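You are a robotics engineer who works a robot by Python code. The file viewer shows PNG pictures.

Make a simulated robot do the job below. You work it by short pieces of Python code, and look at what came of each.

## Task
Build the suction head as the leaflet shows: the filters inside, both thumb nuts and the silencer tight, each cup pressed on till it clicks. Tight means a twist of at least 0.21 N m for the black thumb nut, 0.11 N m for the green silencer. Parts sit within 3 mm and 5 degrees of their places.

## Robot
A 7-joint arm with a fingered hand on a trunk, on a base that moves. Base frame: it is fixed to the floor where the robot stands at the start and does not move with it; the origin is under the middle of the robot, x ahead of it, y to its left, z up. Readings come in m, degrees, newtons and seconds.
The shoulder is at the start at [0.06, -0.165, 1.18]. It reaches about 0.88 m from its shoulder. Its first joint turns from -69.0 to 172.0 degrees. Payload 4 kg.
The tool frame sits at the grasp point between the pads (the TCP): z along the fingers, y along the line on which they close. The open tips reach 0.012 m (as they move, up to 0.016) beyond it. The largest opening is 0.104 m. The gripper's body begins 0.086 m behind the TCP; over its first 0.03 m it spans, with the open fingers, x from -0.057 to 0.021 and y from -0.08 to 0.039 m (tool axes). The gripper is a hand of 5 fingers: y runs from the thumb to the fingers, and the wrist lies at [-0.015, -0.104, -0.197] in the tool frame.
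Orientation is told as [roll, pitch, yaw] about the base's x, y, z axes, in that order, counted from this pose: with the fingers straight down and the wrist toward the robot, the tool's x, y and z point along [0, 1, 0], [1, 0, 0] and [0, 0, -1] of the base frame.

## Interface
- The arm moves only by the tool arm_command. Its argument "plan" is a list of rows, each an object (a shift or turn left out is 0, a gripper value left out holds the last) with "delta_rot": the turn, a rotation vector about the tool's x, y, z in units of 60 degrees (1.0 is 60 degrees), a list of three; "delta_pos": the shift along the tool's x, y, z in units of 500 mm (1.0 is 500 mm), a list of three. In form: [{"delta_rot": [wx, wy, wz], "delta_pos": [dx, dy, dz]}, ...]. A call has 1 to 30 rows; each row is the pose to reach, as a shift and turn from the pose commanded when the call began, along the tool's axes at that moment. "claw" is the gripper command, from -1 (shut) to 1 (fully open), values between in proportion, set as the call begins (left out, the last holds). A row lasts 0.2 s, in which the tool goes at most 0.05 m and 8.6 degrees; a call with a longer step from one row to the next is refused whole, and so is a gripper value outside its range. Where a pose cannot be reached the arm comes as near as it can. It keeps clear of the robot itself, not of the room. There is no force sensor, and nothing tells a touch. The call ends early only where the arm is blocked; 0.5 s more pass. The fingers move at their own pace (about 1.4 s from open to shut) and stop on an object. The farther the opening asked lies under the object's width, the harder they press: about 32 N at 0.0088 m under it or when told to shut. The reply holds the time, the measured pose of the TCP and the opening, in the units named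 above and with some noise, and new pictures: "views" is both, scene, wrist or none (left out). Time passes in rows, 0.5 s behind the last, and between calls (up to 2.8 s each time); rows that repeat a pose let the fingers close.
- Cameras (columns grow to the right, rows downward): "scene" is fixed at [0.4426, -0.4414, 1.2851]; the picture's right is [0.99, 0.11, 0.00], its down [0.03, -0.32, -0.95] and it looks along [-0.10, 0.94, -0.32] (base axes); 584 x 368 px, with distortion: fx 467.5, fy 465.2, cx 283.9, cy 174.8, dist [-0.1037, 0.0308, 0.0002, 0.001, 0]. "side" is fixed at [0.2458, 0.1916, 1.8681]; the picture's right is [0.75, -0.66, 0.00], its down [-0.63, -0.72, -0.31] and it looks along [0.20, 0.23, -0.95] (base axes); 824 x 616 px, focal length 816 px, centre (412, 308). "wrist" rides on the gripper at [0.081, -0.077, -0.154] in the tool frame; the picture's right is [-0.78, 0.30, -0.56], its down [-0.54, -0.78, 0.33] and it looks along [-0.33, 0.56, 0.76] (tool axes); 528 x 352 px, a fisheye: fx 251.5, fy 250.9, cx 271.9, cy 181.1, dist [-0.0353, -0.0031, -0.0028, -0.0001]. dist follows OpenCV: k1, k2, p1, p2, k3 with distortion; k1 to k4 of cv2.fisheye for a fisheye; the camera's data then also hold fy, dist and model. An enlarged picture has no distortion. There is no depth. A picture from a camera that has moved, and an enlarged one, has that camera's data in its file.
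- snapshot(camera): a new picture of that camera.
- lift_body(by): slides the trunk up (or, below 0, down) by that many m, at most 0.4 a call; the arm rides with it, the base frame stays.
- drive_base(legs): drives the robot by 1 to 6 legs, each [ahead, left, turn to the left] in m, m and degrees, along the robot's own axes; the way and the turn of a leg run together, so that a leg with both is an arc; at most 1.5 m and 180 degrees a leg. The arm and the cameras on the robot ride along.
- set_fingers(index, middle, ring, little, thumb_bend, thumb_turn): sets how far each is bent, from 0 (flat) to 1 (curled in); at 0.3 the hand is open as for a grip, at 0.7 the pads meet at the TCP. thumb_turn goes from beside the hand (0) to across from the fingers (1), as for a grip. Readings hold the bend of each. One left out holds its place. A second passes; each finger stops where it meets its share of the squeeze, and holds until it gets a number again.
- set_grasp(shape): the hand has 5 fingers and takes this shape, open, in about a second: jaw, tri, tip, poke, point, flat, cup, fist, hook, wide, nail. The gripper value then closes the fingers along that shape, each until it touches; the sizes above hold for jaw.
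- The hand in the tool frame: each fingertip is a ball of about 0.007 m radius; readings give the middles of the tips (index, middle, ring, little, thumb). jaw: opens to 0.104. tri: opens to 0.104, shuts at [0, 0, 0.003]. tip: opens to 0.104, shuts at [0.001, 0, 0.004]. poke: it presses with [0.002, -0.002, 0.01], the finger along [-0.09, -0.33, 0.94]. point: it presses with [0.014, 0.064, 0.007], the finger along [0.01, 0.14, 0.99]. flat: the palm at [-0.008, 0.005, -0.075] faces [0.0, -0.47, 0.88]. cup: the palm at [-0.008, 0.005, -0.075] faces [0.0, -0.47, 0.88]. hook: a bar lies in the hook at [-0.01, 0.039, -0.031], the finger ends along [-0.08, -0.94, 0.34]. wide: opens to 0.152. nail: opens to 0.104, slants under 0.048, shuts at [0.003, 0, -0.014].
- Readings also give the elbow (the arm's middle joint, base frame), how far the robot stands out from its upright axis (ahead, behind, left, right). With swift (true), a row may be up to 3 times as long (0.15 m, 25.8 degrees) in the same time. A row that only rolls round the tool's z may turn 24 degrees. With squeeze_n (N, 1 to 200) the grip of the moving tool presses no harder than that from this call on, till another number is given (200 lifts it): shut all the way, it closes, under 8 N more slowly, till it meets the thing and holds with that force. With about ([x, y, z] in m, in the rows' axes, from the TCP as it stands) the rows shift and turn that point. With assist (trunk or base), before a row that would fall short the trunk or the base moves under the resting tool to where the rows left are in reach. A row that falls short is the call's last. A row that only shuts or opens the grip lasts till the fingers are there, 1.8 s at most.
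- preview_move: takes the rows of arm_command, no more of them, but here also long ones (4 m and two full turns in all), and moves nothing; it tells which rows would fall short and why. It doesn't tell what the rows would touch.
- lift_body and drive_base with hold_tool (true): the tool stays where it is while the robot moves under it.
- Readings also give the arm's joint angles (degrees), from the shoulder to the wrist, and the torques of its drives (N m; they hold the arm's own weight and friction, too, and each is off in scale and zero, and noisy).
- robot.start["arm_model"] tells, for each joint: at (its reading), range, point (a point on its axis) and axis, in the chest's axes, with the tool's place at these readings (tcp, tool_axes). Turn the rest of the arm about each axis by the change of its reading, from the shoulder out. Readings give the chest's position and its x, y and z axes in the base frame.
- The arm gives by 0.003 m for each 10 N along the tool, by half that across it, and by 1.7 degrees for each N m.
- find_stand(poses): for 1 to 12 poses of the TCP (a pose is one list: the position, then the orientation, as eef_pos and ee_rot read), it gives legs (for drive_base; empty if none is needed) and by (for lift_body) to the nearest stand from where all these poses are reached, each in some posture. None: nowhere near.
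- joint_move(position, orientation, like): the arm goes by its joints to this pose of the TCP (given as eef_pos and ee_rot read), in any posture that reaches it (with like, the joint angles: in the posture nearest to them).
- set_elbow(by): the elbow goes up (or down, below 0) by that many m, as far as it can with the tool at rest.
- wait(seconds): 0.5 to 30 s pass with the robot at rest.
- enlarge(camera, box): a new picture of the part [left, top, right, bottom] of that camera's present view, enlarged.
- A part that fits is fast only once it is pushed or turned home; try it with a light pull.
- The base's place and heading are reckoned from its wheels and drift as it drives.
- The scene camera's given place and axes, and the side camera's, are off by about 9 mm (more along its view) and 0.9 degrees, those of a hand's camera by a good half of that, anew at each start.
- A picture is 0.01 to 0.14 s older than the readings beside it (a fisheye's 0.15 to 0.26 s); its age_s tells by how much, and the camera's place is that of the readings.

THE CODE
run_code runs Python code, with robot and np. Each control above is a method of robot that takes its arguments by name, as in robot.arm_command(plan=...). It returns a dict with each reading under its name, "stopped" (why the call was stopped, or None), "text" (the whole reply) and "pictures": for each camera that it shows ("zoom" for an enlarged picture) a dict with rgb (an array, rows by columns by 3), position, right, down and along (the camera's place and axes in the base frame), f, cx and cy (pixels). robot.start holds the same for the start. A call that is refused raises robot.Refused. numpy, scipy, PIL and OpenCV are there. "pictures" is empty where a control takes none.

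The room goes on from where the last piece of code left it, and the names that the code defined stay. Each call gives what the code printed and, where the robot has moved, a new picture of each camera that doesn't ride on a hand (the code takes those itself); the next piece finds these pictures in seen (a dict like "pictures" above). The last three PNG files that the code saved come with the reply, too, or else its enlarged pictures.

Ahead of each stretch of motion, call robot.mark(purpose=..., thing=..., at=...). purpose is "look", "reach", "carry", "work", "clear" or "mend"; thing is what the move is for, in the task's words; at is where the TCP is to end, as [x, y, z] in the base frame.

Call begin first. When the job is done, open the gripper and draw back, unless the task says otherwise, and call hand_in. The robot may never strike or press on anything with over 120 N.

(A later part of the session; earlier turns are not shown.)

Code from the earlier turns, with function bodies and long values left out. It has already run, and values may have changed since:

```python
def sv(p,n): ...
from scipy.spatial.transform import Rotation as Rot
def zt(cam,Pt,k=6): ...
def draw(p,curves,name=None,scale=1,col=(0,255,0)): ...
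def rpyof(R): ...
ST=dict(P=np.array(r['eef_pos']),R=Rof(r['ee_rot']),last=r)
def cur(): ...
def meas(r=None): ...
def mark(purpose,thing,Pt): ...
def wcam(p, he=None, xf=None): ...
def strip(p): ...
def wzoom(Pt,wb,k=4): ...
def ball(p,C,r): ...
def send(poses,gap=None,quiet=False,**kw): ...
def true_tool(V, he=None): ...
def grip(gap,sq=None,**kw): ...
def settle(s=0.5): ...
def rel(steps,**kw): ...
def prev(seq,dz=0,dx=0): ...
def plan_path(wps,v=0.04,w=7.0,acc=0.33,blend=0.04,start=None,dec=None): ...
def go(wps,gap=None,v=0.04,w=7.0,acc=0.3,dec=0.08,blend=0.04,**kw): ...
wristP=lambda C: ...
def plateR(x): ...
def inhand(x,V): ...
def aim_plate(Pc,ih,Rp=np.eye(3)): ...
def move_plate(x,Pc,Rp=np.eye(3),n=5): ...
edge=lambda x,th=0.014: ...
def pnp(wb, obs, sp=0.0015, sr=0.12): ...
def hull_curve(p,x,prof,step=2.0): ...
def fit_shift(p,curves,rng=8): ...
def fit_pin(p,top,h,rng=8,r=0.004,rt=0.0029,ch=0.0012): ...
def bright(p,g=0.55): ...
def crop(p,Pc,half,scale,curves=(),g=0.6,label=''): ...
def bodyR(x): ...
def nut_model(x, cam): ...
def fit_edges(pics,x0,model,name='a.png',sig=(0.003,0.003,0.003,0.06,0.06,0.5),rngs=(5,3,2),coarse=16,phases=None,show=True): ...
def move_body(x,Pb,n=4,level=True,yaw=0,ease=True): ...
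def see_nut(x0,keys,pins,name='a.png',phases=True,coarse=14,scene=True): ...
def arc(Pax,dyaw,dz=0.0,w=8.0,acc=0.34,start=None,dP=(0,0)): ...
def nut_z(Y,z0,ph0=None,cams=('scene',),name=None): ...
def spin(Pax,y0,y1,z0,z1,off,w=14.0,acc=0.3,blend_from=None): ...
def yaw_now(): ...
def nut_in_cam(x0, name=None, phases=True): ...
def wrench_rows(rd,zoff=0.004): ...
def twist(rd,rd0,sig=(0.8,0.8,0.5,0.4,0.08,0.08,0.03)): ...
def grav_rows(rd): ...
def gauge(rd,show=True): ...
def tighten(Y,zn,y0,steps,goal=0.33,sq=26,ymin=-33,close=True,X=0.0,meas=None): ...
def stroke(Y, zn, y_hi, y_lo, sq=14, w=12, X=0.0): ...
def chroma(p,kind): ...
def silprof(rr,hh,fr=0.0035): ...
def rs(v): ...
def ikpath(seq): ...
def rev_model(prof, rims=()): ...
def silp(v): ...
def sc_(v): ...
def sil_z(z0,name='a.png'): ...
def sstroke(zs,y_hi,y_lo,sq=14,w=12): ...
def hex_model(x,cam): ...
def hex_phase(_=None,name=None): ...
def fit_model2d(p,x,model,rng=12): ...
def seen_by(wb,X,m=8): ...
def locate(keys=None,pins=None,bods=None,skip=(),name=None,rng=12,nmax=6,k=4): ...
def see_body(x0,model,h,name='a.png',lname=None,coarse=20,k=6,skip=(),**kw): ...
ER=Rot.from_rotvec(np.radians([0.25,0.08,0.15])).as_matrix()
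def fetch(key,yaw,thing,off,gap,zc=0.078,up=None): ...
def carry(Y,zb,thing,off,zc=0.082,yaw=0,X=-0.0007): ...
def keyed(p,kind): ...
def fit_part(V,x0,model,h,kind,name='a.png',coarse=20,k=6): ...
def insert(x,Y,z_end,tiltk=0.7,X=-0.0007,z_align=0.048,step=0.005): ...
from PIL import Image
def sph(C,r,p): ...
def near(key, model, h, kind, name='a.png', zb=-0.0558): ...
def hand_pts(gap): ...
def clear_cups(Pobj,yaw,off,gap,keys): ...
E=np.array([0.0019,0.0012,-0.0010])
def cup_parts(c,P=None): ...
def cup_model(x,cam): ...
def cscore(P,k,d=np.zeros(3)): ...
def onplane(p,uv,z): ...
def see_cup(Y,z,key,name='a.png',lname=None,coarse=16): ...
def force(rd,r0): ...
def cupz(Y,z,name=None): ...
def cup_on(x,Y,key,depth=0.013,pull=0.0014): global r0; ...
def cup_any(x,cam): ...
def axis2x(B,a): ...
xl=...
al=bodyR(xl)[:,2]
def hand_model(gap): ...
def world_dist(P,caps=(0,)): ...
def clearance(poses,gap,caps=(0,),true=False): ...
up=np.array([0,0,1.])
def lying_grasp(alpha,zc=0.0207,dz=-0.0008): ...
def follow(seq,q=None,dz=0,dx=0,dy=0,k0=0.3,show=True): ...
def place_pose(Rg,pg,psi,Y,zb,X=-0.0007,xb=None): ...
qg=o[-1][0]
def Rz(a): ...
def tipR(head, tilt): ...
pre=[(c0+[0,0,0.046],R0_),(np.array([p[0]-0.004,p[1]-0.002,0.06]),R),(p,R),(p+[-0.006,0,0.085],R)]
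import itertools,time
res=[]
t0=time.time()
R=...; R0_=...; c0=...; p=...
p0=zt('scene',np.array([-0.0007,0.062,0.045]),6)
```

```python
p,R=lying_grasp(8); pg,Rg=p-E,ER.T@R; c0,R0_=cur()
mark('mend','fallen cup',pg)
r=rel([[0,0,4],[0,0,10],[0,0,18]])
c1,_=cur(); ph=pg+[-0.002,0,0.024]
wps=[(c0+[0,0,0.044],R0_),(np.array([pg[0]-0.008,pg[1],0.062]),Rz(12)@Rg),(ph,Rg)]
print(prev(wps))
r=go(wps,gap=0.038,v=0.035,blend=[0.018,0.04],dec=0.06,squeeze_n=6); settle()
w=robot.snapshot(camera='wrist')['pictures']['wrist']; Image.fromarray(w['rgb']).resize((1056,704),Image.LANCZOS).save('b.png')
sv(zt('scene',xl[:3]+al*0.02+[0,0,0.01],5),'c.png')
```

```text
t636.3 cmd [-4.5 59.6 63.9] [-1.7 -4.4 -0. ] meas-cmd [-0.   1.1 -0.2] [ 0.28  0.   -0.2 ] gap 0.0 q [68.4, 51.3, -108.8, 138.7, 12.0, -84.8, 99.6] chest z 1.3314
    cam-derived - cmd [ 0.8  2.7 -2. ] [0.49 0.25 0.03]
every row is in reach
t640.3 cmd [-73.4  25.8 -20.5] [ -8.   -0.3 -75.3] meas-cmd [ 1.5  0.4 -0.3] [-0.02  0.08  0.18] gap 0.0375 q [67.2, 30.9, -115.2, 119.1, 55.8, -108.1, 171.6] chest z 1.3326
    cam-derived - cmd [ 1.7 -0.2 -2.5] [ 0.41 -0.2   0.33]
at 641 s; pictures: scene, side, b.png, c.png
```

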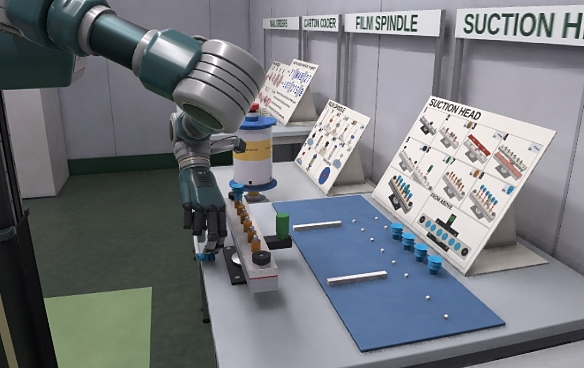

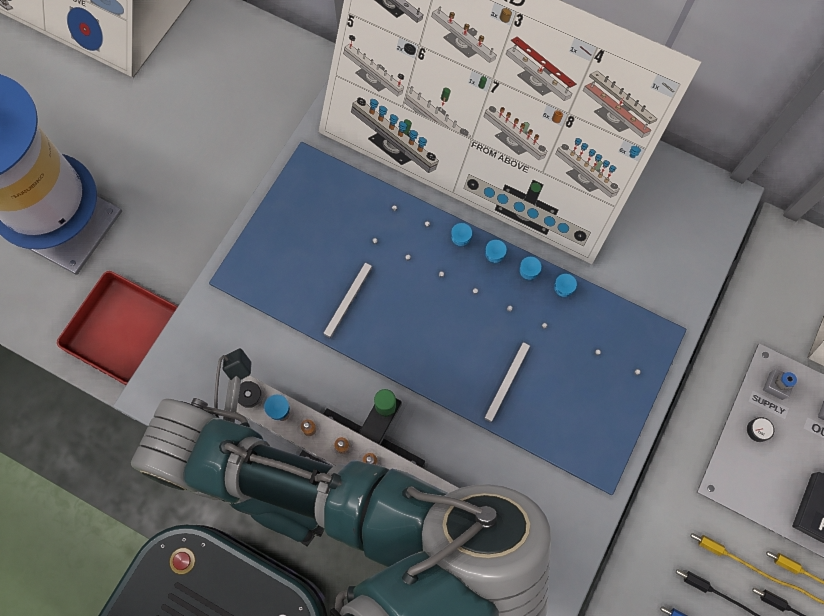

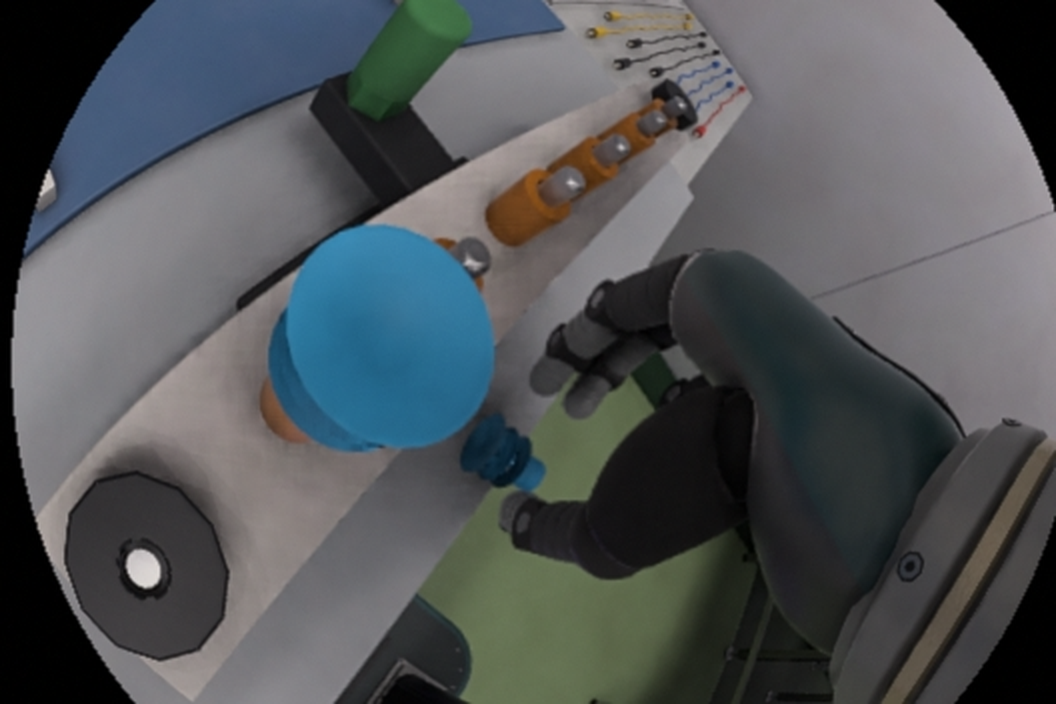

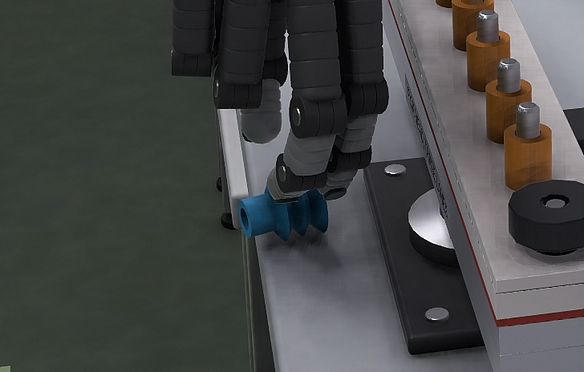

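```python
V=locate(keys=[],pins=['n3','n4','n5'],bods=['nutL','c1','silF'],name='b.png',k=3)
Cc=xl[:3]+al*0.017; pp=[zt('scene',Cc,6),wzoom(Cc,V['pose'],6)]
x2=fit_edges([keyed(q,'cup') for q in pp],xl,cup_any,name='a.png',coarse=12,sig=(0.002,0.002,0.001,0.05,0.05,0.001),rngs=(7,5,3,2,1.5))
pt,Rt=V['tool']; print('want',np.round(p*1000,2),np.round(rpyof(R),2)); print('camera',np.round(V['pose']['position']*1000,1))
T=[pt+Rt@np.array(ST['last']['fingertips'][i]) for i in (0,1,4)]; print(np.round(np.array(T)*1000,1))
draw(bright(pp[0]),[ball(pp[0],c_,0.007) for c_ in T],'c.png',2)
print(prev([(pg,Rg)]))
```

```text
drop c1 0.72
tool [-73.7   27.48 -23.  ] [ -7.85   0.08 -74.93] true-cmd [-0.28  1.7  -2.51] [ 0.37 -0.04  0.37] res {'n3': 0.08, 'n4': 0.03, 'n5': 0.04, 'nutL': 0.05, 'silF': 0.05}
bottom [-90.02  24.57 -49.87] tilt [-24.25  84.24] phase 30.0
want [-69.52  26.98 -45.49] [ -8.     0.   -75.15]
camera [  2.1 128.2 113. ]
[[-57.9   4.4 -28. ]
 [-75.9   0.4 -25.4]
 [-81.4  53.2 -25.1]]
every row is in reach
at 641 s; pictures: scene, side, b.png, a.png, c.png
```

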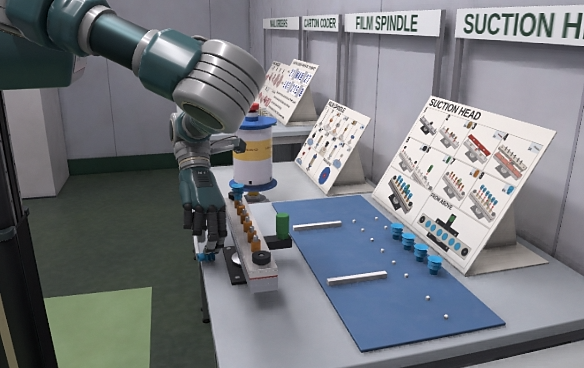

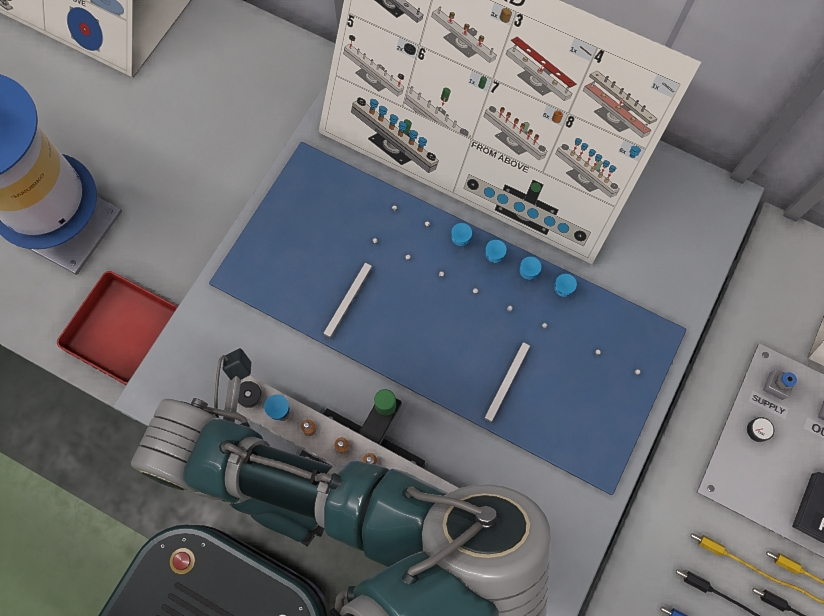

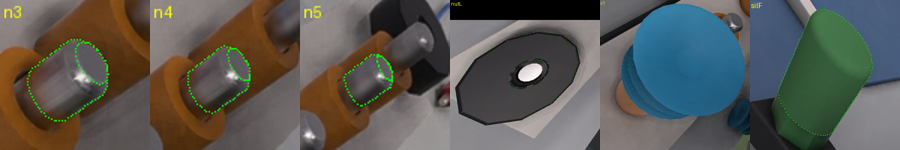

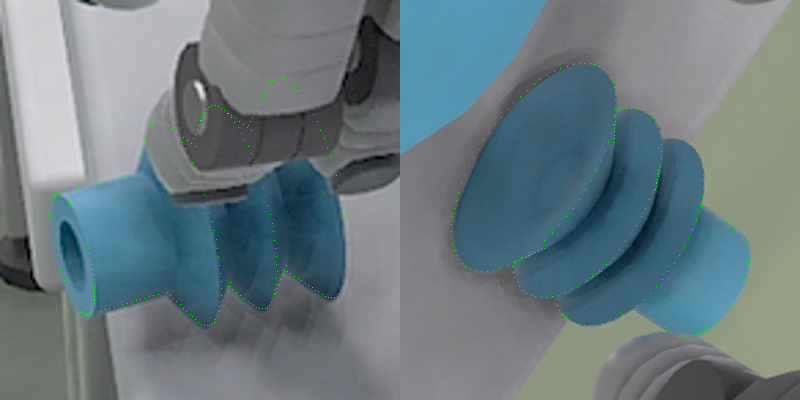

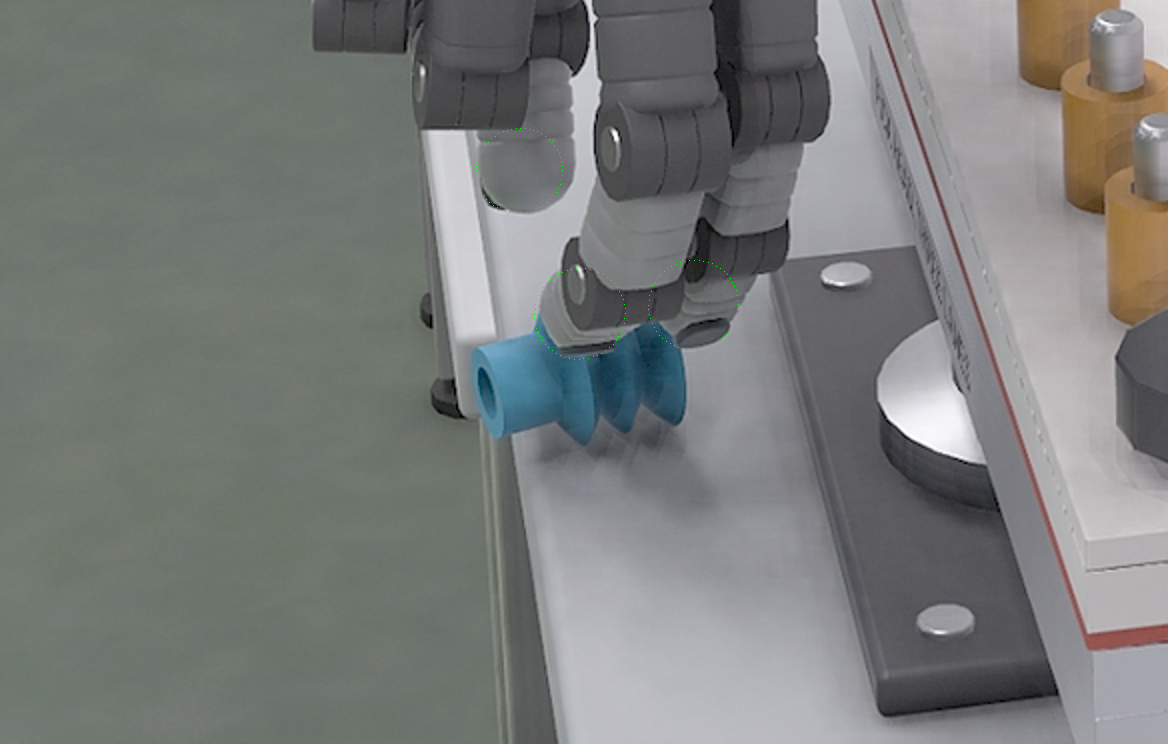

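```python
r=rel([[0.8,0.2,-2.5],[2.2,0.6,-8],[3.0,0.8,-14],[3.0,0.8,-19],[3.0,0.8,-21.7],[3.0,0.8,-22.7]]); settle()
def tool_scene(V):
    pt,Rt=V['tool']; return [pt+Rt@np.array(ST['last']['fingertips'][i]) for i in (0,1,4)]
raw=strip(robot.snapshot(camera='wrist')['pictures']['wrist']); wb=wcam(raw); V=dict(raw=raw,pose=wb); V['tool']=true_tool(V); pt,Rt=V['tool']
pw=wzoom(Cc,wb,6); x3=fit_edges([keyed(pw,'cup')],x2,cup_any,name='a.png',coarse=20,sig=(0.003,0.003,0.001,0.03,0.03,0.001),rngs=(7,5,3,2,1.5))
a3=bodyR(x3)[:,2]; print('tool',np.round(pt*1000,1),'cup z20.7 in tool',np.round(Rt.T@(x3[:3]+a3*0.0207-pt)*1000,2),'axis in tool',np.round(Rt.T@a3,3))
ps=zt('scene',Cc,6); draw(bright(ps),[ball(ps,c_,0.007) for c_ in tool_scene(V)],'c.png',2); sv(bright(wzoom(Cc,wb,4)),'b.png')
```

```text
t642.3 cmd [-70.4  26.6 -43.2] [ -8.   -0.3 -75.3] meas-cmd [-0.1  1.   0. ] [-0.02  0.08  0.18] gap 0.0375 q [65.7, 29.5, -116.8, 115.3, 54.1, -105.4, 171.0] chest z 1.333
    cam-derived - cmd [ 1.7  1.8 -1.5] [0.39 0.05 0.49]
bottom [-89.13  22.5  -50.78] tilt [-24.18  84.82] phase 30.0
tool [-68.7  28.4 -44.5] cup z20.7 in tool [0.21 0.15 5.63] axis in tool [ 0.986 -0.013 -0.169]
at 643 s; pictures: scene, side, a.png, c.png, b.png
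```

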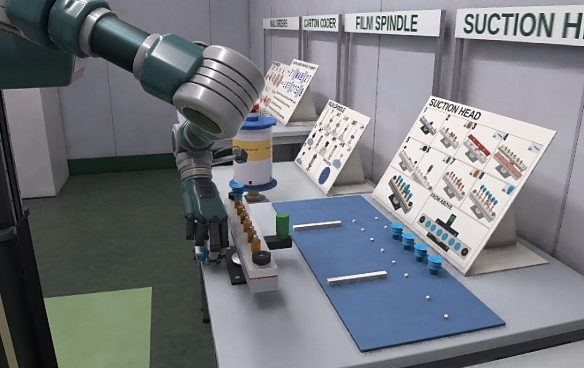

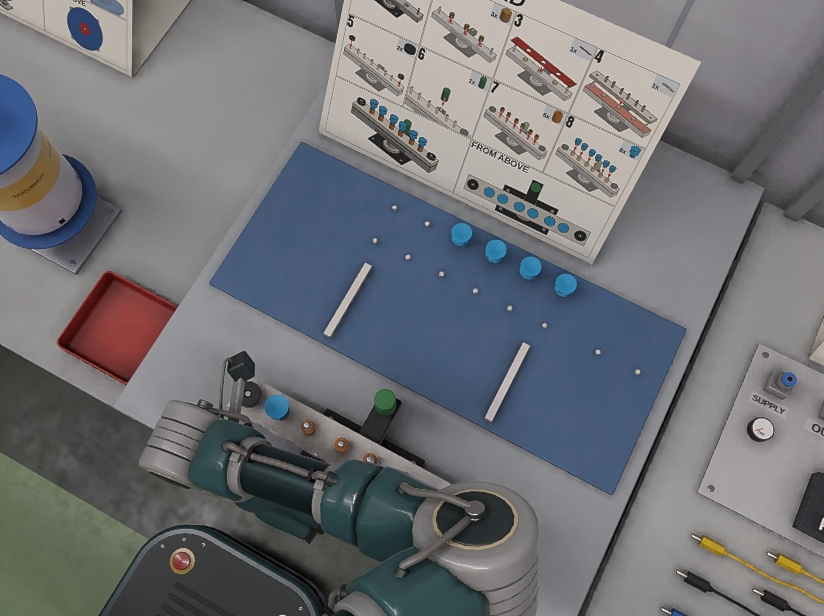

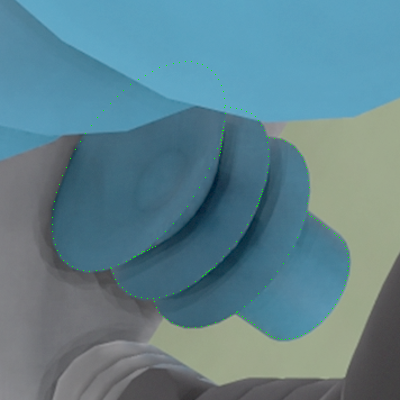

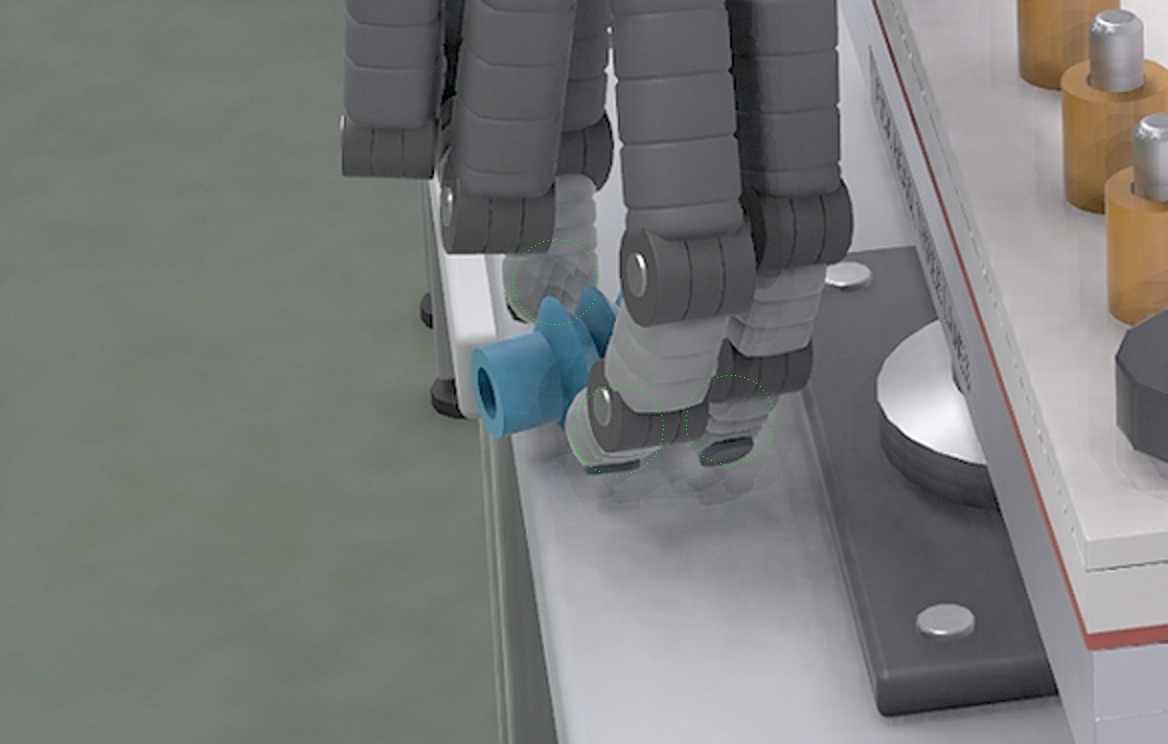

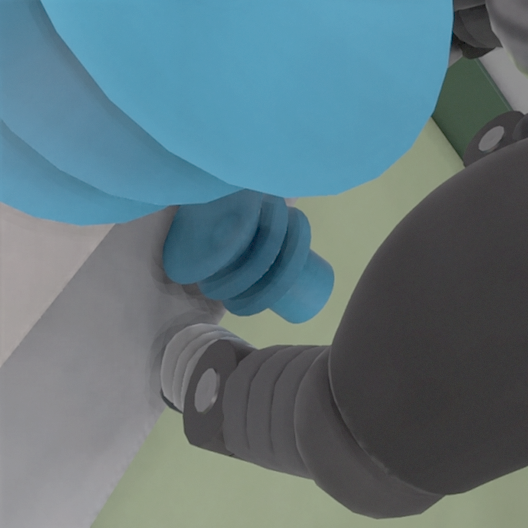

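```python
r=rel([[0,0,-1],[0,0,-2]],quiet=True); r=grip(0.0,6); print(np.round(meas()[0]*1000,1))
def in_hand(x0,coarse=20,name='a.png'):
    raw=strip(robot.snapshot(camera='wrist')['pictures']['wrist']); wb=wcam(raw); V=dict(raw=raw,pose=wb); V['tool']=true_tool(V); pt,Rt=V['tool']
    C=x0[:3]+bodyR(x0)[:,2]*0.017; pw=wzoom(C,wb,6)
    x3=fit_edges([keyed(pw,'cup')],x0,cup_any,name=name,coarse=coarse,sig=(0.002,0.002,0.002,0.1,0.1,0.001),rngs=(9,7,5,3,2,1.5))
    a3=bodyR(x3)[:,2]; print('tool',np.round(pt*1000,1),'cup z20.7 in tool',np.round(Rt.T@(x3[:3]+a3*0.0207-pt)*1000,2),'axis in tool',np.round(Rt.T@a3,3)); return V,x3
V,x3=in_hand(x3)
ps=zt('scene',Cc,6); draw(bright(ps),[ball(ps,c_,0.007) for c_ in tool_scene(V)],'c.png',2)
```

```text
t644.9 gap 0.0222 bend [0.61, 0.62, 0.98, 0.99, 0.62, 1.0] tips [[8.4, 18.9, 4.3], [-9.1, 18.1, 3.9], [1.0, -18.0, 2.3]]
[-69.5  28.5 -44.7]
bottom [-88.48  22.51 -51.68] tilt [-20.33  86.37] phase 30.0
tool [-68.1  28.3 -47.6] cup z20.7 in tool [0.04 0.95 3.64] axis in tool [ 0.987  0.031 -0.157]
at 645 s; pictures: scene, side, a.png, c.png
```

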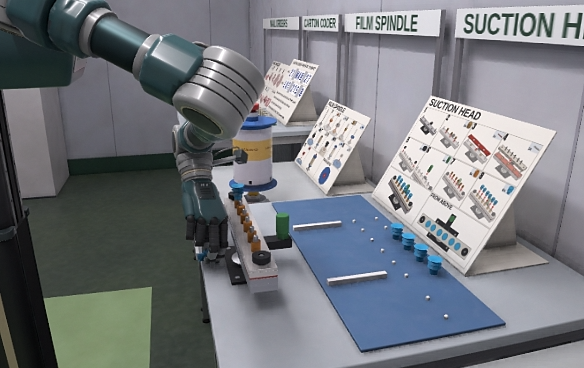

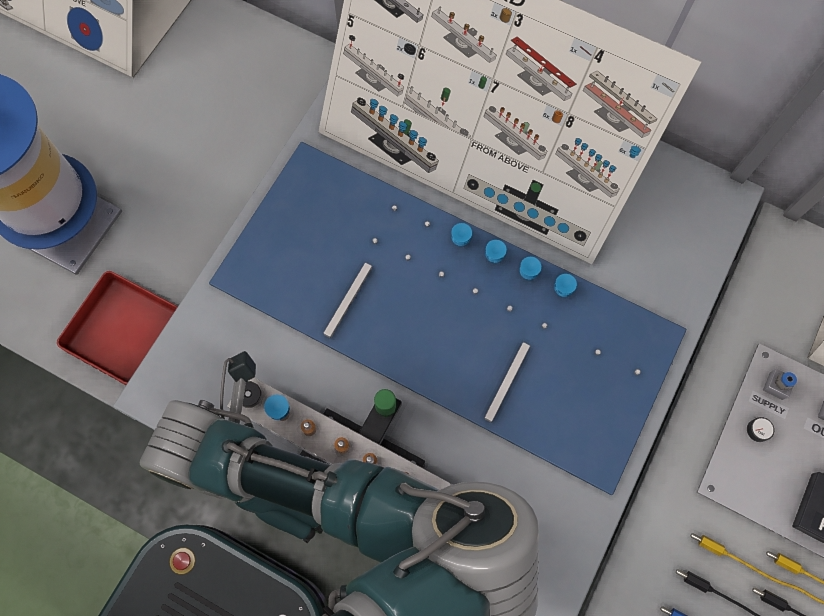

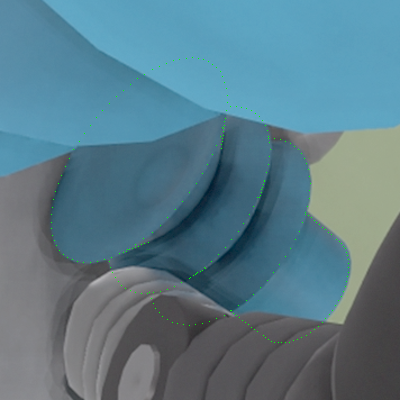

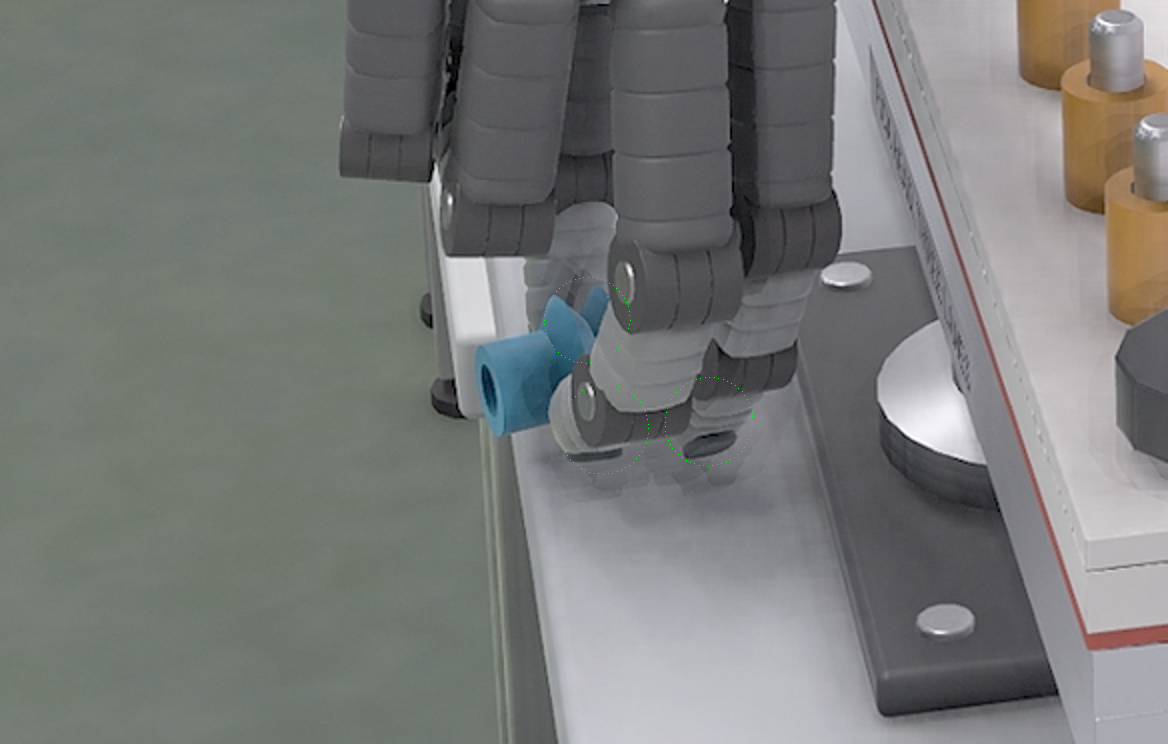

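```python
pt,Rt=V['tool']; at=Rt.T@bodyR(x3)[:,2]; bt=Rt.T@(x3[:3]-pt)
def place2(at,bt,psi,Y,zb,X=-0.0007):
    e2=np.array([0,0,1.])-at*at[2]; e2/=np.linalg.norm(e2); h=np.array([np.cos(np.radians(psi)),np.sin(np.radians(psi)),0])
    R=np.stack([up,h,np.cross(up,h)],1)@np.stack([at,e2,np.cross(at,e2)],1).T
    return np.array([X,Y,zb])-R@bt-E,ER.T@R
c0,R0_=cur()
for psi in (15,18,22):
    ph,Rp=place2(at,bt,psi,-0.098,0.054); pe,_=place2(at,bt,psi,-0.098,0.038)
    wps=[(c0+[-0.007,0,0.135],Rz(12)@R0_),(np.array([0.12,-0.05,0.11]),tipR(30,15)),(np.array([0.12,-0.10,0.115]),tipR(psi+15,74)),(ph+[0,0,0.036],Rp),(ph,Rp)]
    path=plan_path(wps,0.035,7.0,0.25,[0.035,0.04,0.04,0.025],dec=0.08)
    o=follow(path+[(pe,Rp)],show=False)
    print(psi,len(path),[round(a[2]) for a in o],np.round(np.degrees(o[-1][0])),np.round(o[-1][3],2)); print('  ',prev(path[:29]+[(pe,Rp)])[:300]); print('  ',clearance(path[3:],22),clearance([(pe,Rp)],36))
    cupd=[min((d-0.0135).min() for d in world_dist(np.array([q+Rq@(bt+at*s) for s in (0.01,0.02)])).values()) for q,Rq in path]; print('  ',np.round(np.array(cupd)*1000))
```

```text
15 27 [2, 2, 2, 2, 2, 7, 7, 9, 11, 15, 19, 19, 17, 17, 16, 17, 18, 20, 22, 20, 17, 16, 11, 10, 9, 9, 9, 10] [-37. -13.  18. 120.   2.   3.  81.] [-0.51  0.07  0.14]
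   would fall short: row 27, 28 (row 27: the arm would meet the robot's body; short by 0.003 m and 0.0 degrees; another posture of the arm reaches the last pose; with assist the robot looks for a place from which the rows are in reach)
   {} {'bar': (10.7, 0, [-43, 22, -37]), 'nutR': (10.1, 0, [-26, 22, -30]), 'n5': (8.4, 0, [0, -26, 3]), 'n6': (13.6, 0, [-8, 25, 4])}
   [  8.  25.  38.  44.  60.  47.  37.  36.  52.  57.  68.  73.  78.  84.  90.  95.  99. 101. 102.  89.  63.  47.  41.  28.  16.   9.   7.]
18 27 [2, 2, 2, 2, 2, 7, 7, 9, 11, 15, 19, 19, 17, 17, 16, 17, 18, 20, 23, 21, 18, 16, 15, 14, 14, 14, 14, 14] [-38.  -9.  17. 119.   5.   3.  81.] [-0.52  0.04  0.14]
   would fall short: row 28 (row 28: the arm would meet the robot's body; short by 0.019 m and 0.0 degrees; another posture of the arm reaches the last pose; with assist the robot looks for a place from which the rows are in reach)
   {} {'bar': (9.0, 0, [-43, 22, -37]), 'nutR': (8.1, 0, [-26, 22, -30]), 'n5': (9.1, 0, [0, -26, 3]), 'n6': (13.6, 0, [-8, 25, 4])}
   [  8.  25.  38.  44.  60.  47.  37.  36.  52.  58.  68.  73.  78.  84.  90.  95.  99. 101. 102.  89.  63.  47.  41.  28.  16.   9.   7.]
22 27 [2, 2, 2, 2, 2, 7, 7, 9, 11, 15, 19, 19, 17, 17, 17, 17, 19, 21, 24, 22, 19, 16, 16, 18, 20, 20, 20, 20] [-39.  -3.  15. 119.  13.   3.  77.] [-0.53  0.01  0.14]
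   would fall short: row 28 (row 28: the arm would meet the robot's body; short by 0.014 m and 0.0 degrees; another posture of the arm reaches the last pose; with assist the robot looks for a place from which the rows are in reach)
   {'nutR': (12.5, 23, [-43, 22, -37])} {'bar': (6.6, 0, [-43, 22, -37]), 'nutR': (5.6, 0, [-26, 22, -30]), 'n5': (10.1, 0, [0, -26, 3]), 'n6': (13.6, 0, [-8, 25, 4])}
   [  8.  25.  38.  44.  60.  47.  37.  36.  53.  58.  68.  73.  78.  84.  90.  95.  99. 101. 102.  89.  63.  47.  41.  28.  16.   9.   7.]
at 645 s; pictures: scene, side
```

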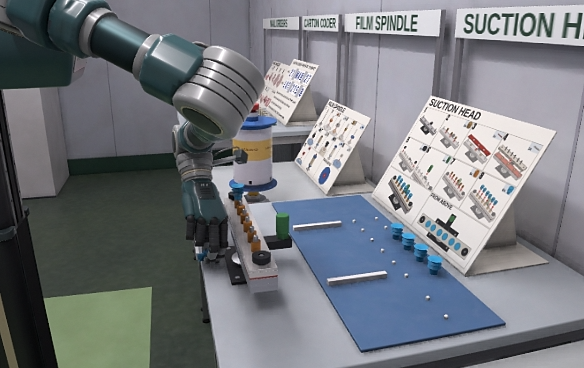

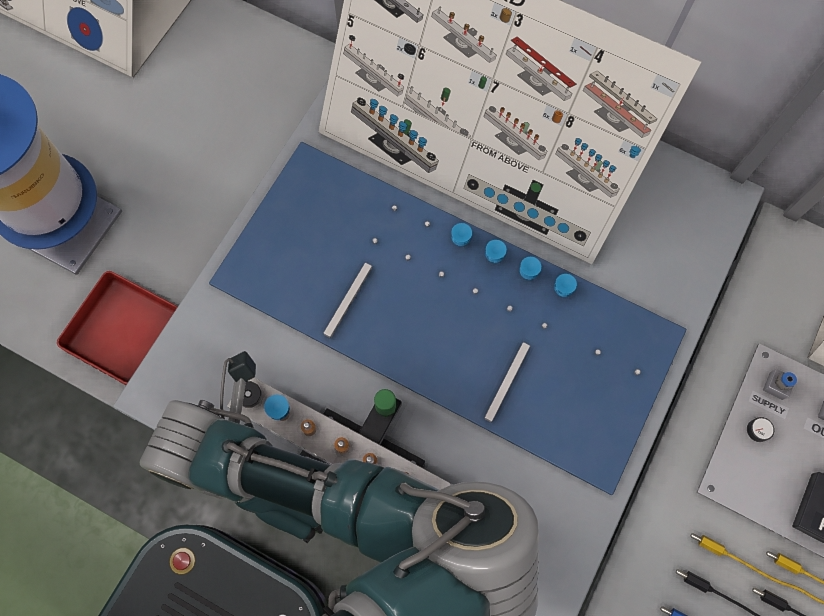

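```python
for psi,p2,p3 in ((24,15,0),(26,15,0),(28,15,0),(22,25,10),(22,35,15),(25,35,15),(22,5,0)):
    ph,Rp=place2(at,bt,psi,-0.098,0.054); pe,_=place2(at,bt,psi,-0.098,0.038)
    wps=[(c0+[-0.007,0,0.135],Rz(12)@R0_),(np.array([0.12,-0.05,0.11]),tipR(30+p3,15)),(np.array([0.12,-0.10,0.115]),tipR(psi+p2,74)),(ph+[0,0,0.036],Rz(p3)@Rp),(ph,Rp)]
    path=plan_path(wps,0.04,7.5,0.25,[0.035,0.04,0.04,0.025],dec=0.1)
    ins=[(ph+(pe-ph)*f,Rp) for f in (0.3,0.6,1.0)]
    print(psi,p2,p3,len(path),prev((path+ins)[:30])[:130]); print('  ',clearance(path[3:],22),clearance([(pe,Rp)],34))
```

```text
24 15 0 25 every row is in reach
   {'nutR': (11.1, 21, [-43, 22, -37])} {'bar': (5.4, 0, [-43, 22, -37]), 'nutR': (4.4, 0, [-26, 22, -30]), 'n5': (11.0, 0, [0, -25, 3]), 'n6': (12.6, 0, [-8, 24, 4])}
26 15 0 25 every row is in reach
   {'nutR': (9.7, 21, [-43, 22, -37])} {'bar': (4.2, 0, [-43, 22, -37]), 'nutR': (3.2, 0, [-26, 22, -30]), 'n5': (11.6, 0, [0, -25, 3]), 'n6': (12.6, 0, [-8, 24, 4])}
28 15 0 25 every row is in reach
   {'nutR': (8.3, 21, [-43, 22, -37])} {'bar': (3.0, 0, [-43, 22, -37]), 'nutR': (2.1, 0, [-26, 22, -30]), 'n5': (12.2, 0, [0, -25, 3]), 'n6': (12.6, 0, [-8, 24, 4])}
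22 25 10 25 every row is in reach
   {'nutR': (12.5, 21, [-43, 22, -37])} {'bar': (6.6, 0, [-43, 22, -37]), 'nutR': (5.6, 0, [-26, 22, -30]), 'n5': (10.4, 0, [0, -25, 3]), 'n6': (12.6, 0, [-8, 24, 4])}
22 35 15 26 every row is in reach
   {'nutR': (12.5, 22, [-43, 22, -37])} {'bar': (6.6, 0, [-43, 22, -37]), 'nutR': (5.6, 0, [-26, 22, -30]), 'n5': (10.4, 0, [0, -25, 3]), 'n6': (12.6, 0, [-8, 24, 4])}
25 35 15 26 every row is in reach
   {'nutR': (10.4, 22, [-43, 22, -37])} {'bar': (4.8, 0, [-43, 22, -37]), 'nutR': (3.8, 0, [-26, 22, -30]), 'n5': (11.3, 0, [0, -25, 3]), 'n6': (12.6, 0, [-8, 24, 4])}
22 5 0 24 every row is in reach
   {'nutR': (12.5, 20, [-43, 22, -37])} {'bar': (6.6, 0, [-43, 22, -37]), 'nutR': (5.6, 0, [-26, 22, -30]), 'n5': (10.4, 0, [0, -25, 3]), 'n6': (12.6, 0, [-8, 24, 4])}
at 645 s; pictures: scene, side
```

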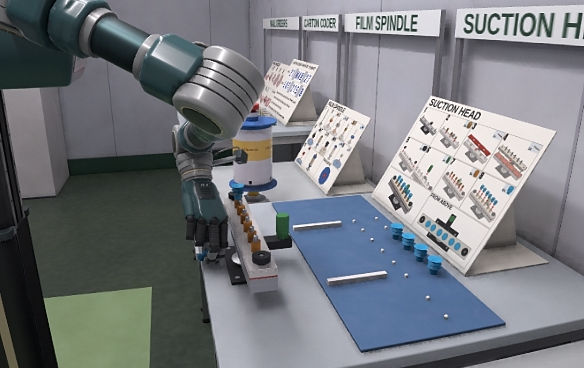

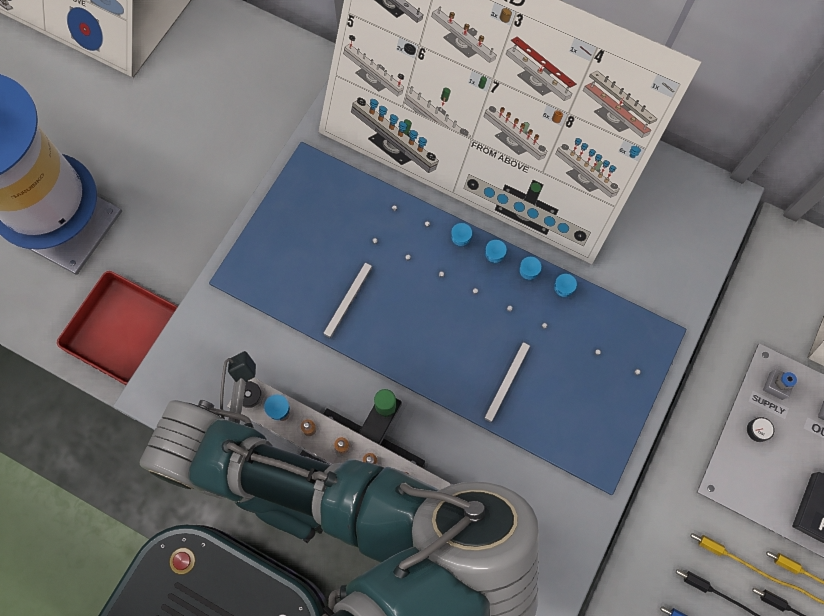

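```python
psi=24; ph,Rp=place2(at,bt,psi,-0.098,0.055); pe,_=place2(at,bt,psi,-0.098,0.038)
wps=[(c0+[-0.007,0,0.135],Rz(12)@R0_),(np.array([0.12,-0.05,0.11]),tipR(36,15)),(np.array([0.12,-0.10,0.115]),tipR(psi+22,74)),(ph+[0,0,0.036],Rz(6)@Rp),(ph,Rp)]
path=plan_path(wps,0.04,7.5,0.2,[0.035,0.04,0.04,0.025],dec=0.1)
t=prev((path+[(pe,Rp)])[:30]); print(len(path),t,clearance(path[3:],22))
assert 'every row' in t
mark('mend','fallen cup',ph)
r=send(path); settle(); print([np.round(np.array(ST['last']['fingertips'][i])*1000,1).tolist() for i in (0,1,4)])
w=robot.snapshot(camera='wrist')['pictures']['wrist']; Image.fromarray(w['rgb']).resize((1056,704),Image.LANCZOS).save('b.png')
sv(bright(zt('scene',np.array([-0.0007,-0.098,0.055]),5)),'c.png'); sv(zt('side',np.array([-0.0007,-0.098,0.06]),6),'a.png')
```

```text
25 every row is in reach {'nutR': (11.5, 21, [-43, 22, -37])}
t652.0 cmd [ -6.3 -99.8  77.2] [ 80.9  -2.1 -65.9] meas-cmd [1.4 1.  0.5] [ 0.37 -0.37  0.16] gap 0.0217 q [-39.4, -1.7, 16.4, 121.7, -53.8, 2.2, 145.9] chest z 1.3327
    cam-derived - cmd [2.4 2.  1. ] [ 0.39 -0.62  0.38]
[[8.8, 18.2, 4.5], [-9.1, 18.1, 3.9], [0.0, -17.7, 2.8]]
at 653 s; pictures: scene, side, b.png, c.png, a.png
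```

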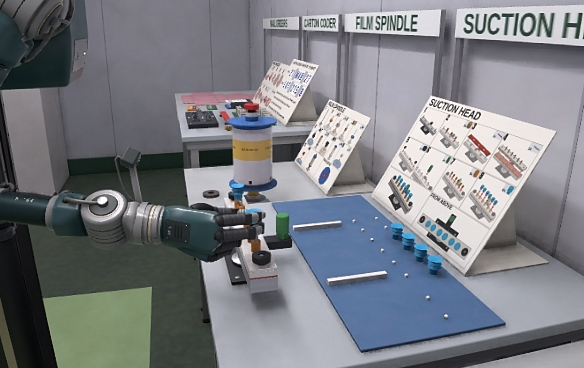

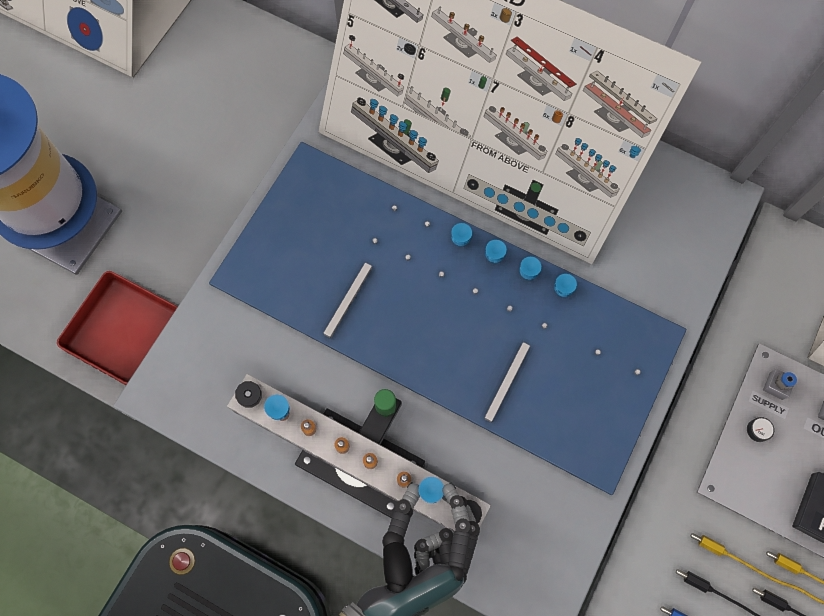

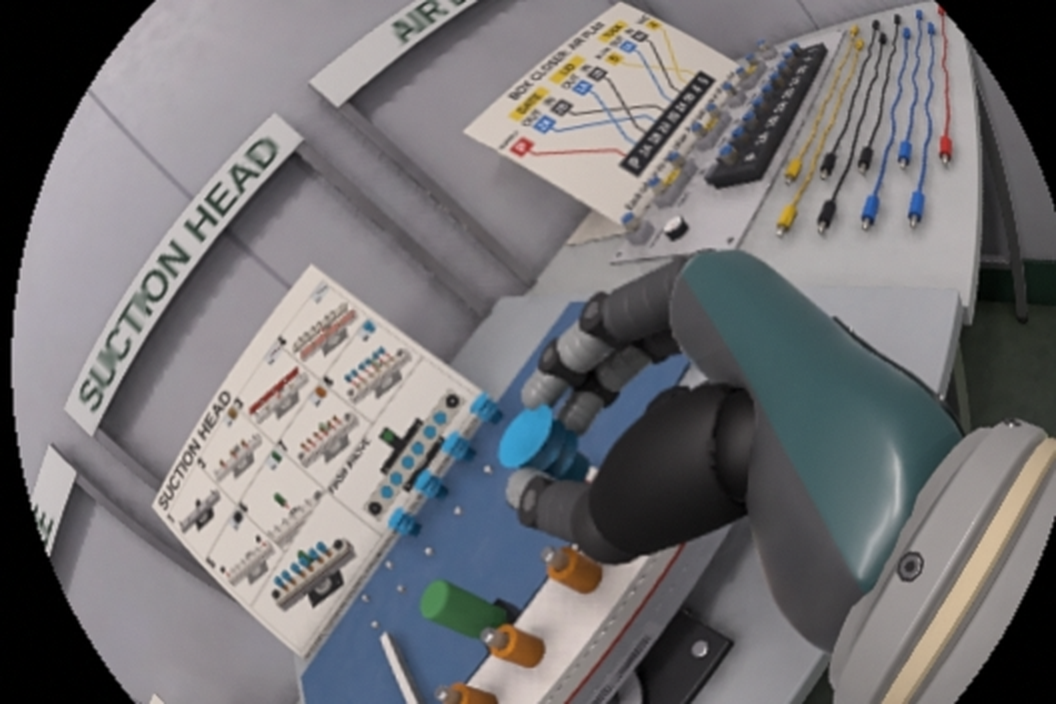

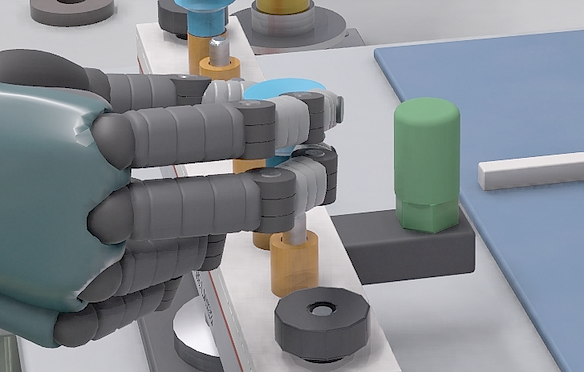

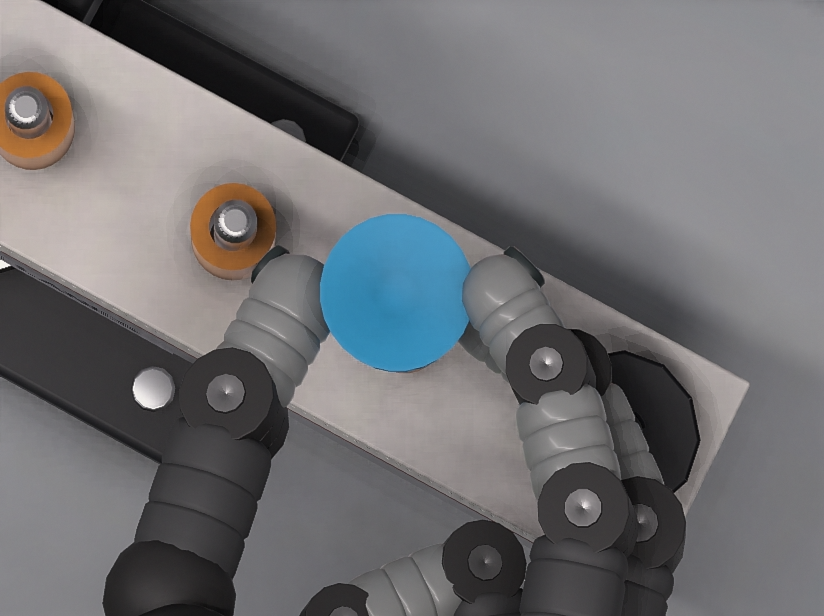

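```python
V=locate(keys=['cup3','cup5','cup6'],pins=['n4','n5'],bods=['silF','mp4','mp6'],name='b.png')
x0=np.r_[-0.0007,-0.098,0.056,0,0,0]; C=x0[:3]+[0,0,0.017]
pw=wzoom(C,V['pose'],6); pd=zt('side',C); ps=zt('scene',C)
x=fit_edges([keyed(pw,'cup'),keyed(pd,'cup')],x0,cup_any,name='a.png',coarse=30,sig=(0.003,0.003,0.003,0.15,0.15,0.001),rngs=(10,7,5,3,2,1.5))
M=cup_any(x,ps['position'])[0]@bodyR(x).T+x[:3]; draw(bright(ps),[M],'c.png',2)
pt,Rt=V['tool']; a3=bodyR(x)[:,2]; print('in tool',np.round(Rt.T@(x[:3]+a3*0.0207-pt)*1000,2),np.round(Rt.T@a3,3))
```

```text
drop mp6 5.2
tool [ -4.99 -96.77  75.93] [ 81.51  -2.04 -65.62] true-cmd [ 1.29  3.04 -1.27] [ 0.25 -0.53  0.26] res {'cup3': 0.1, 'cup5': 0.18, 'cup6': 0.14, 'n4': 0.09, 'n5': 0.07, 'silF': 0.14, 'mp4': 0.19}
bottom [ -1.28 -95.74  56.57] tilt [-1.79 -2.01] phase 0.0
in tool [ 1.81 -0.24  3.18] [ 0.986 -0.007 -0.166]
at 653 s; pictures: b.png, a.png, c.png
```

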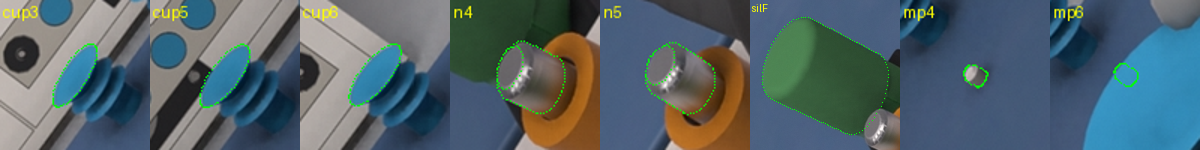

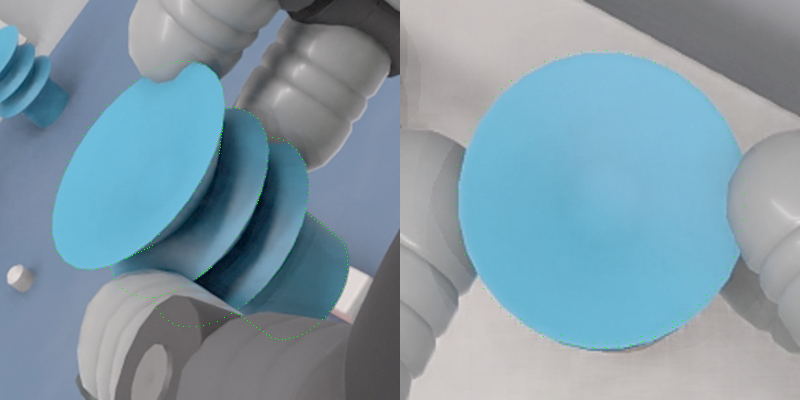

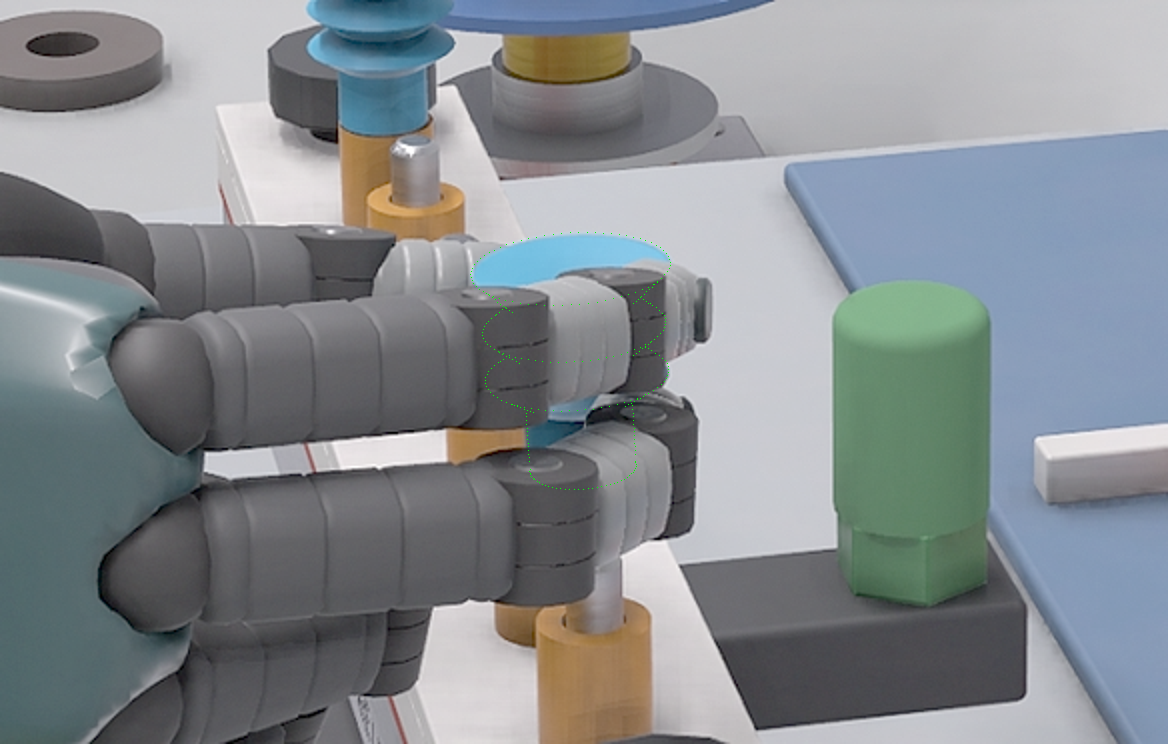

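```python
xx=x.copy(); xx[3:5]*=0.85
ps_=move_body(xx,[-0.0007,-0.0980,0.0475],n=4); t=prev(ps_+[(ps_[-1][0]-[0,0,0.009],ps_[-1][1])]); print(t); assert 'every row' in t
r=send(ps_); settle()
def see_level(z):
    V=locate(keys=['cup3','cup5','cup6'],pins=['n4','n5'],bods=['silF'],name=None)
    x0=np.r_[-0.0007,-0.098,z,0,0,0]; C=x0[:3]+[0,0,0.017]
    pw=wzoom(C,V['pose'],6); pd=zt('side',C); ps=zt('scene',C)
    x=fit_edges([keyed(pw,'cup'),keyed(pd,'cup')],x0,cup_any,name='a.png',coarse=24,sig=(0.003,0.003,0.003,0.15,0.15,0.001),rngs=(10,7,5,3,2,1.5))
    M=cup_any(x,ps['position'])[0]@bodyR(x).T+x[:3]; draw(bright(ps),[M],'c.png',2)
    pt,Rt=V['tool']; a3=bodyR(x)[:,2]; print('in tool',np.round(Rt.T@(x[:3]+a3*0.0207-pt)*1000,2),np.round(Rt.T@a3,3)); return V,x
V,x=see_level(0.0475)
```

```text
every row is in reach
t653.6 cmd [  -5.1 -102.6   68.2] [ 80.    0.  -65.8] meas-cmd [1.  1.6 1.7] [ 0.05 -0.12  0.12] gap 0.0217 q [-39.9, 1.9, 14.5, 121.4, -52.2, -1.6, 147.1] chest z 1.3327
    cam-derived - cmd [1.4 2.4 1.1] [-0.   -0.29  0.28]
tool [ -3.91 -99.34  67.52] [ 80.23  -0.13 -65.62] true-cmd [ 1.17  3.27 -0.64] [-0.05 -0.28  0.23] res {'cup3': 0.08, 'cup5': 0.19, 'cup6': 0.09, 'n4': 0.07, 'n5': 0.03, 'silF': 0.14}
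bottom [ -0.61 -97.91  47.83] tilt [-0.62 -0.12] phase 0.0
in tool [ 1.61 -0.16  3.43] [ 0.986 -0.008 -0.167]
at 654 s; pictures: scene, side, a.png, c.png
```

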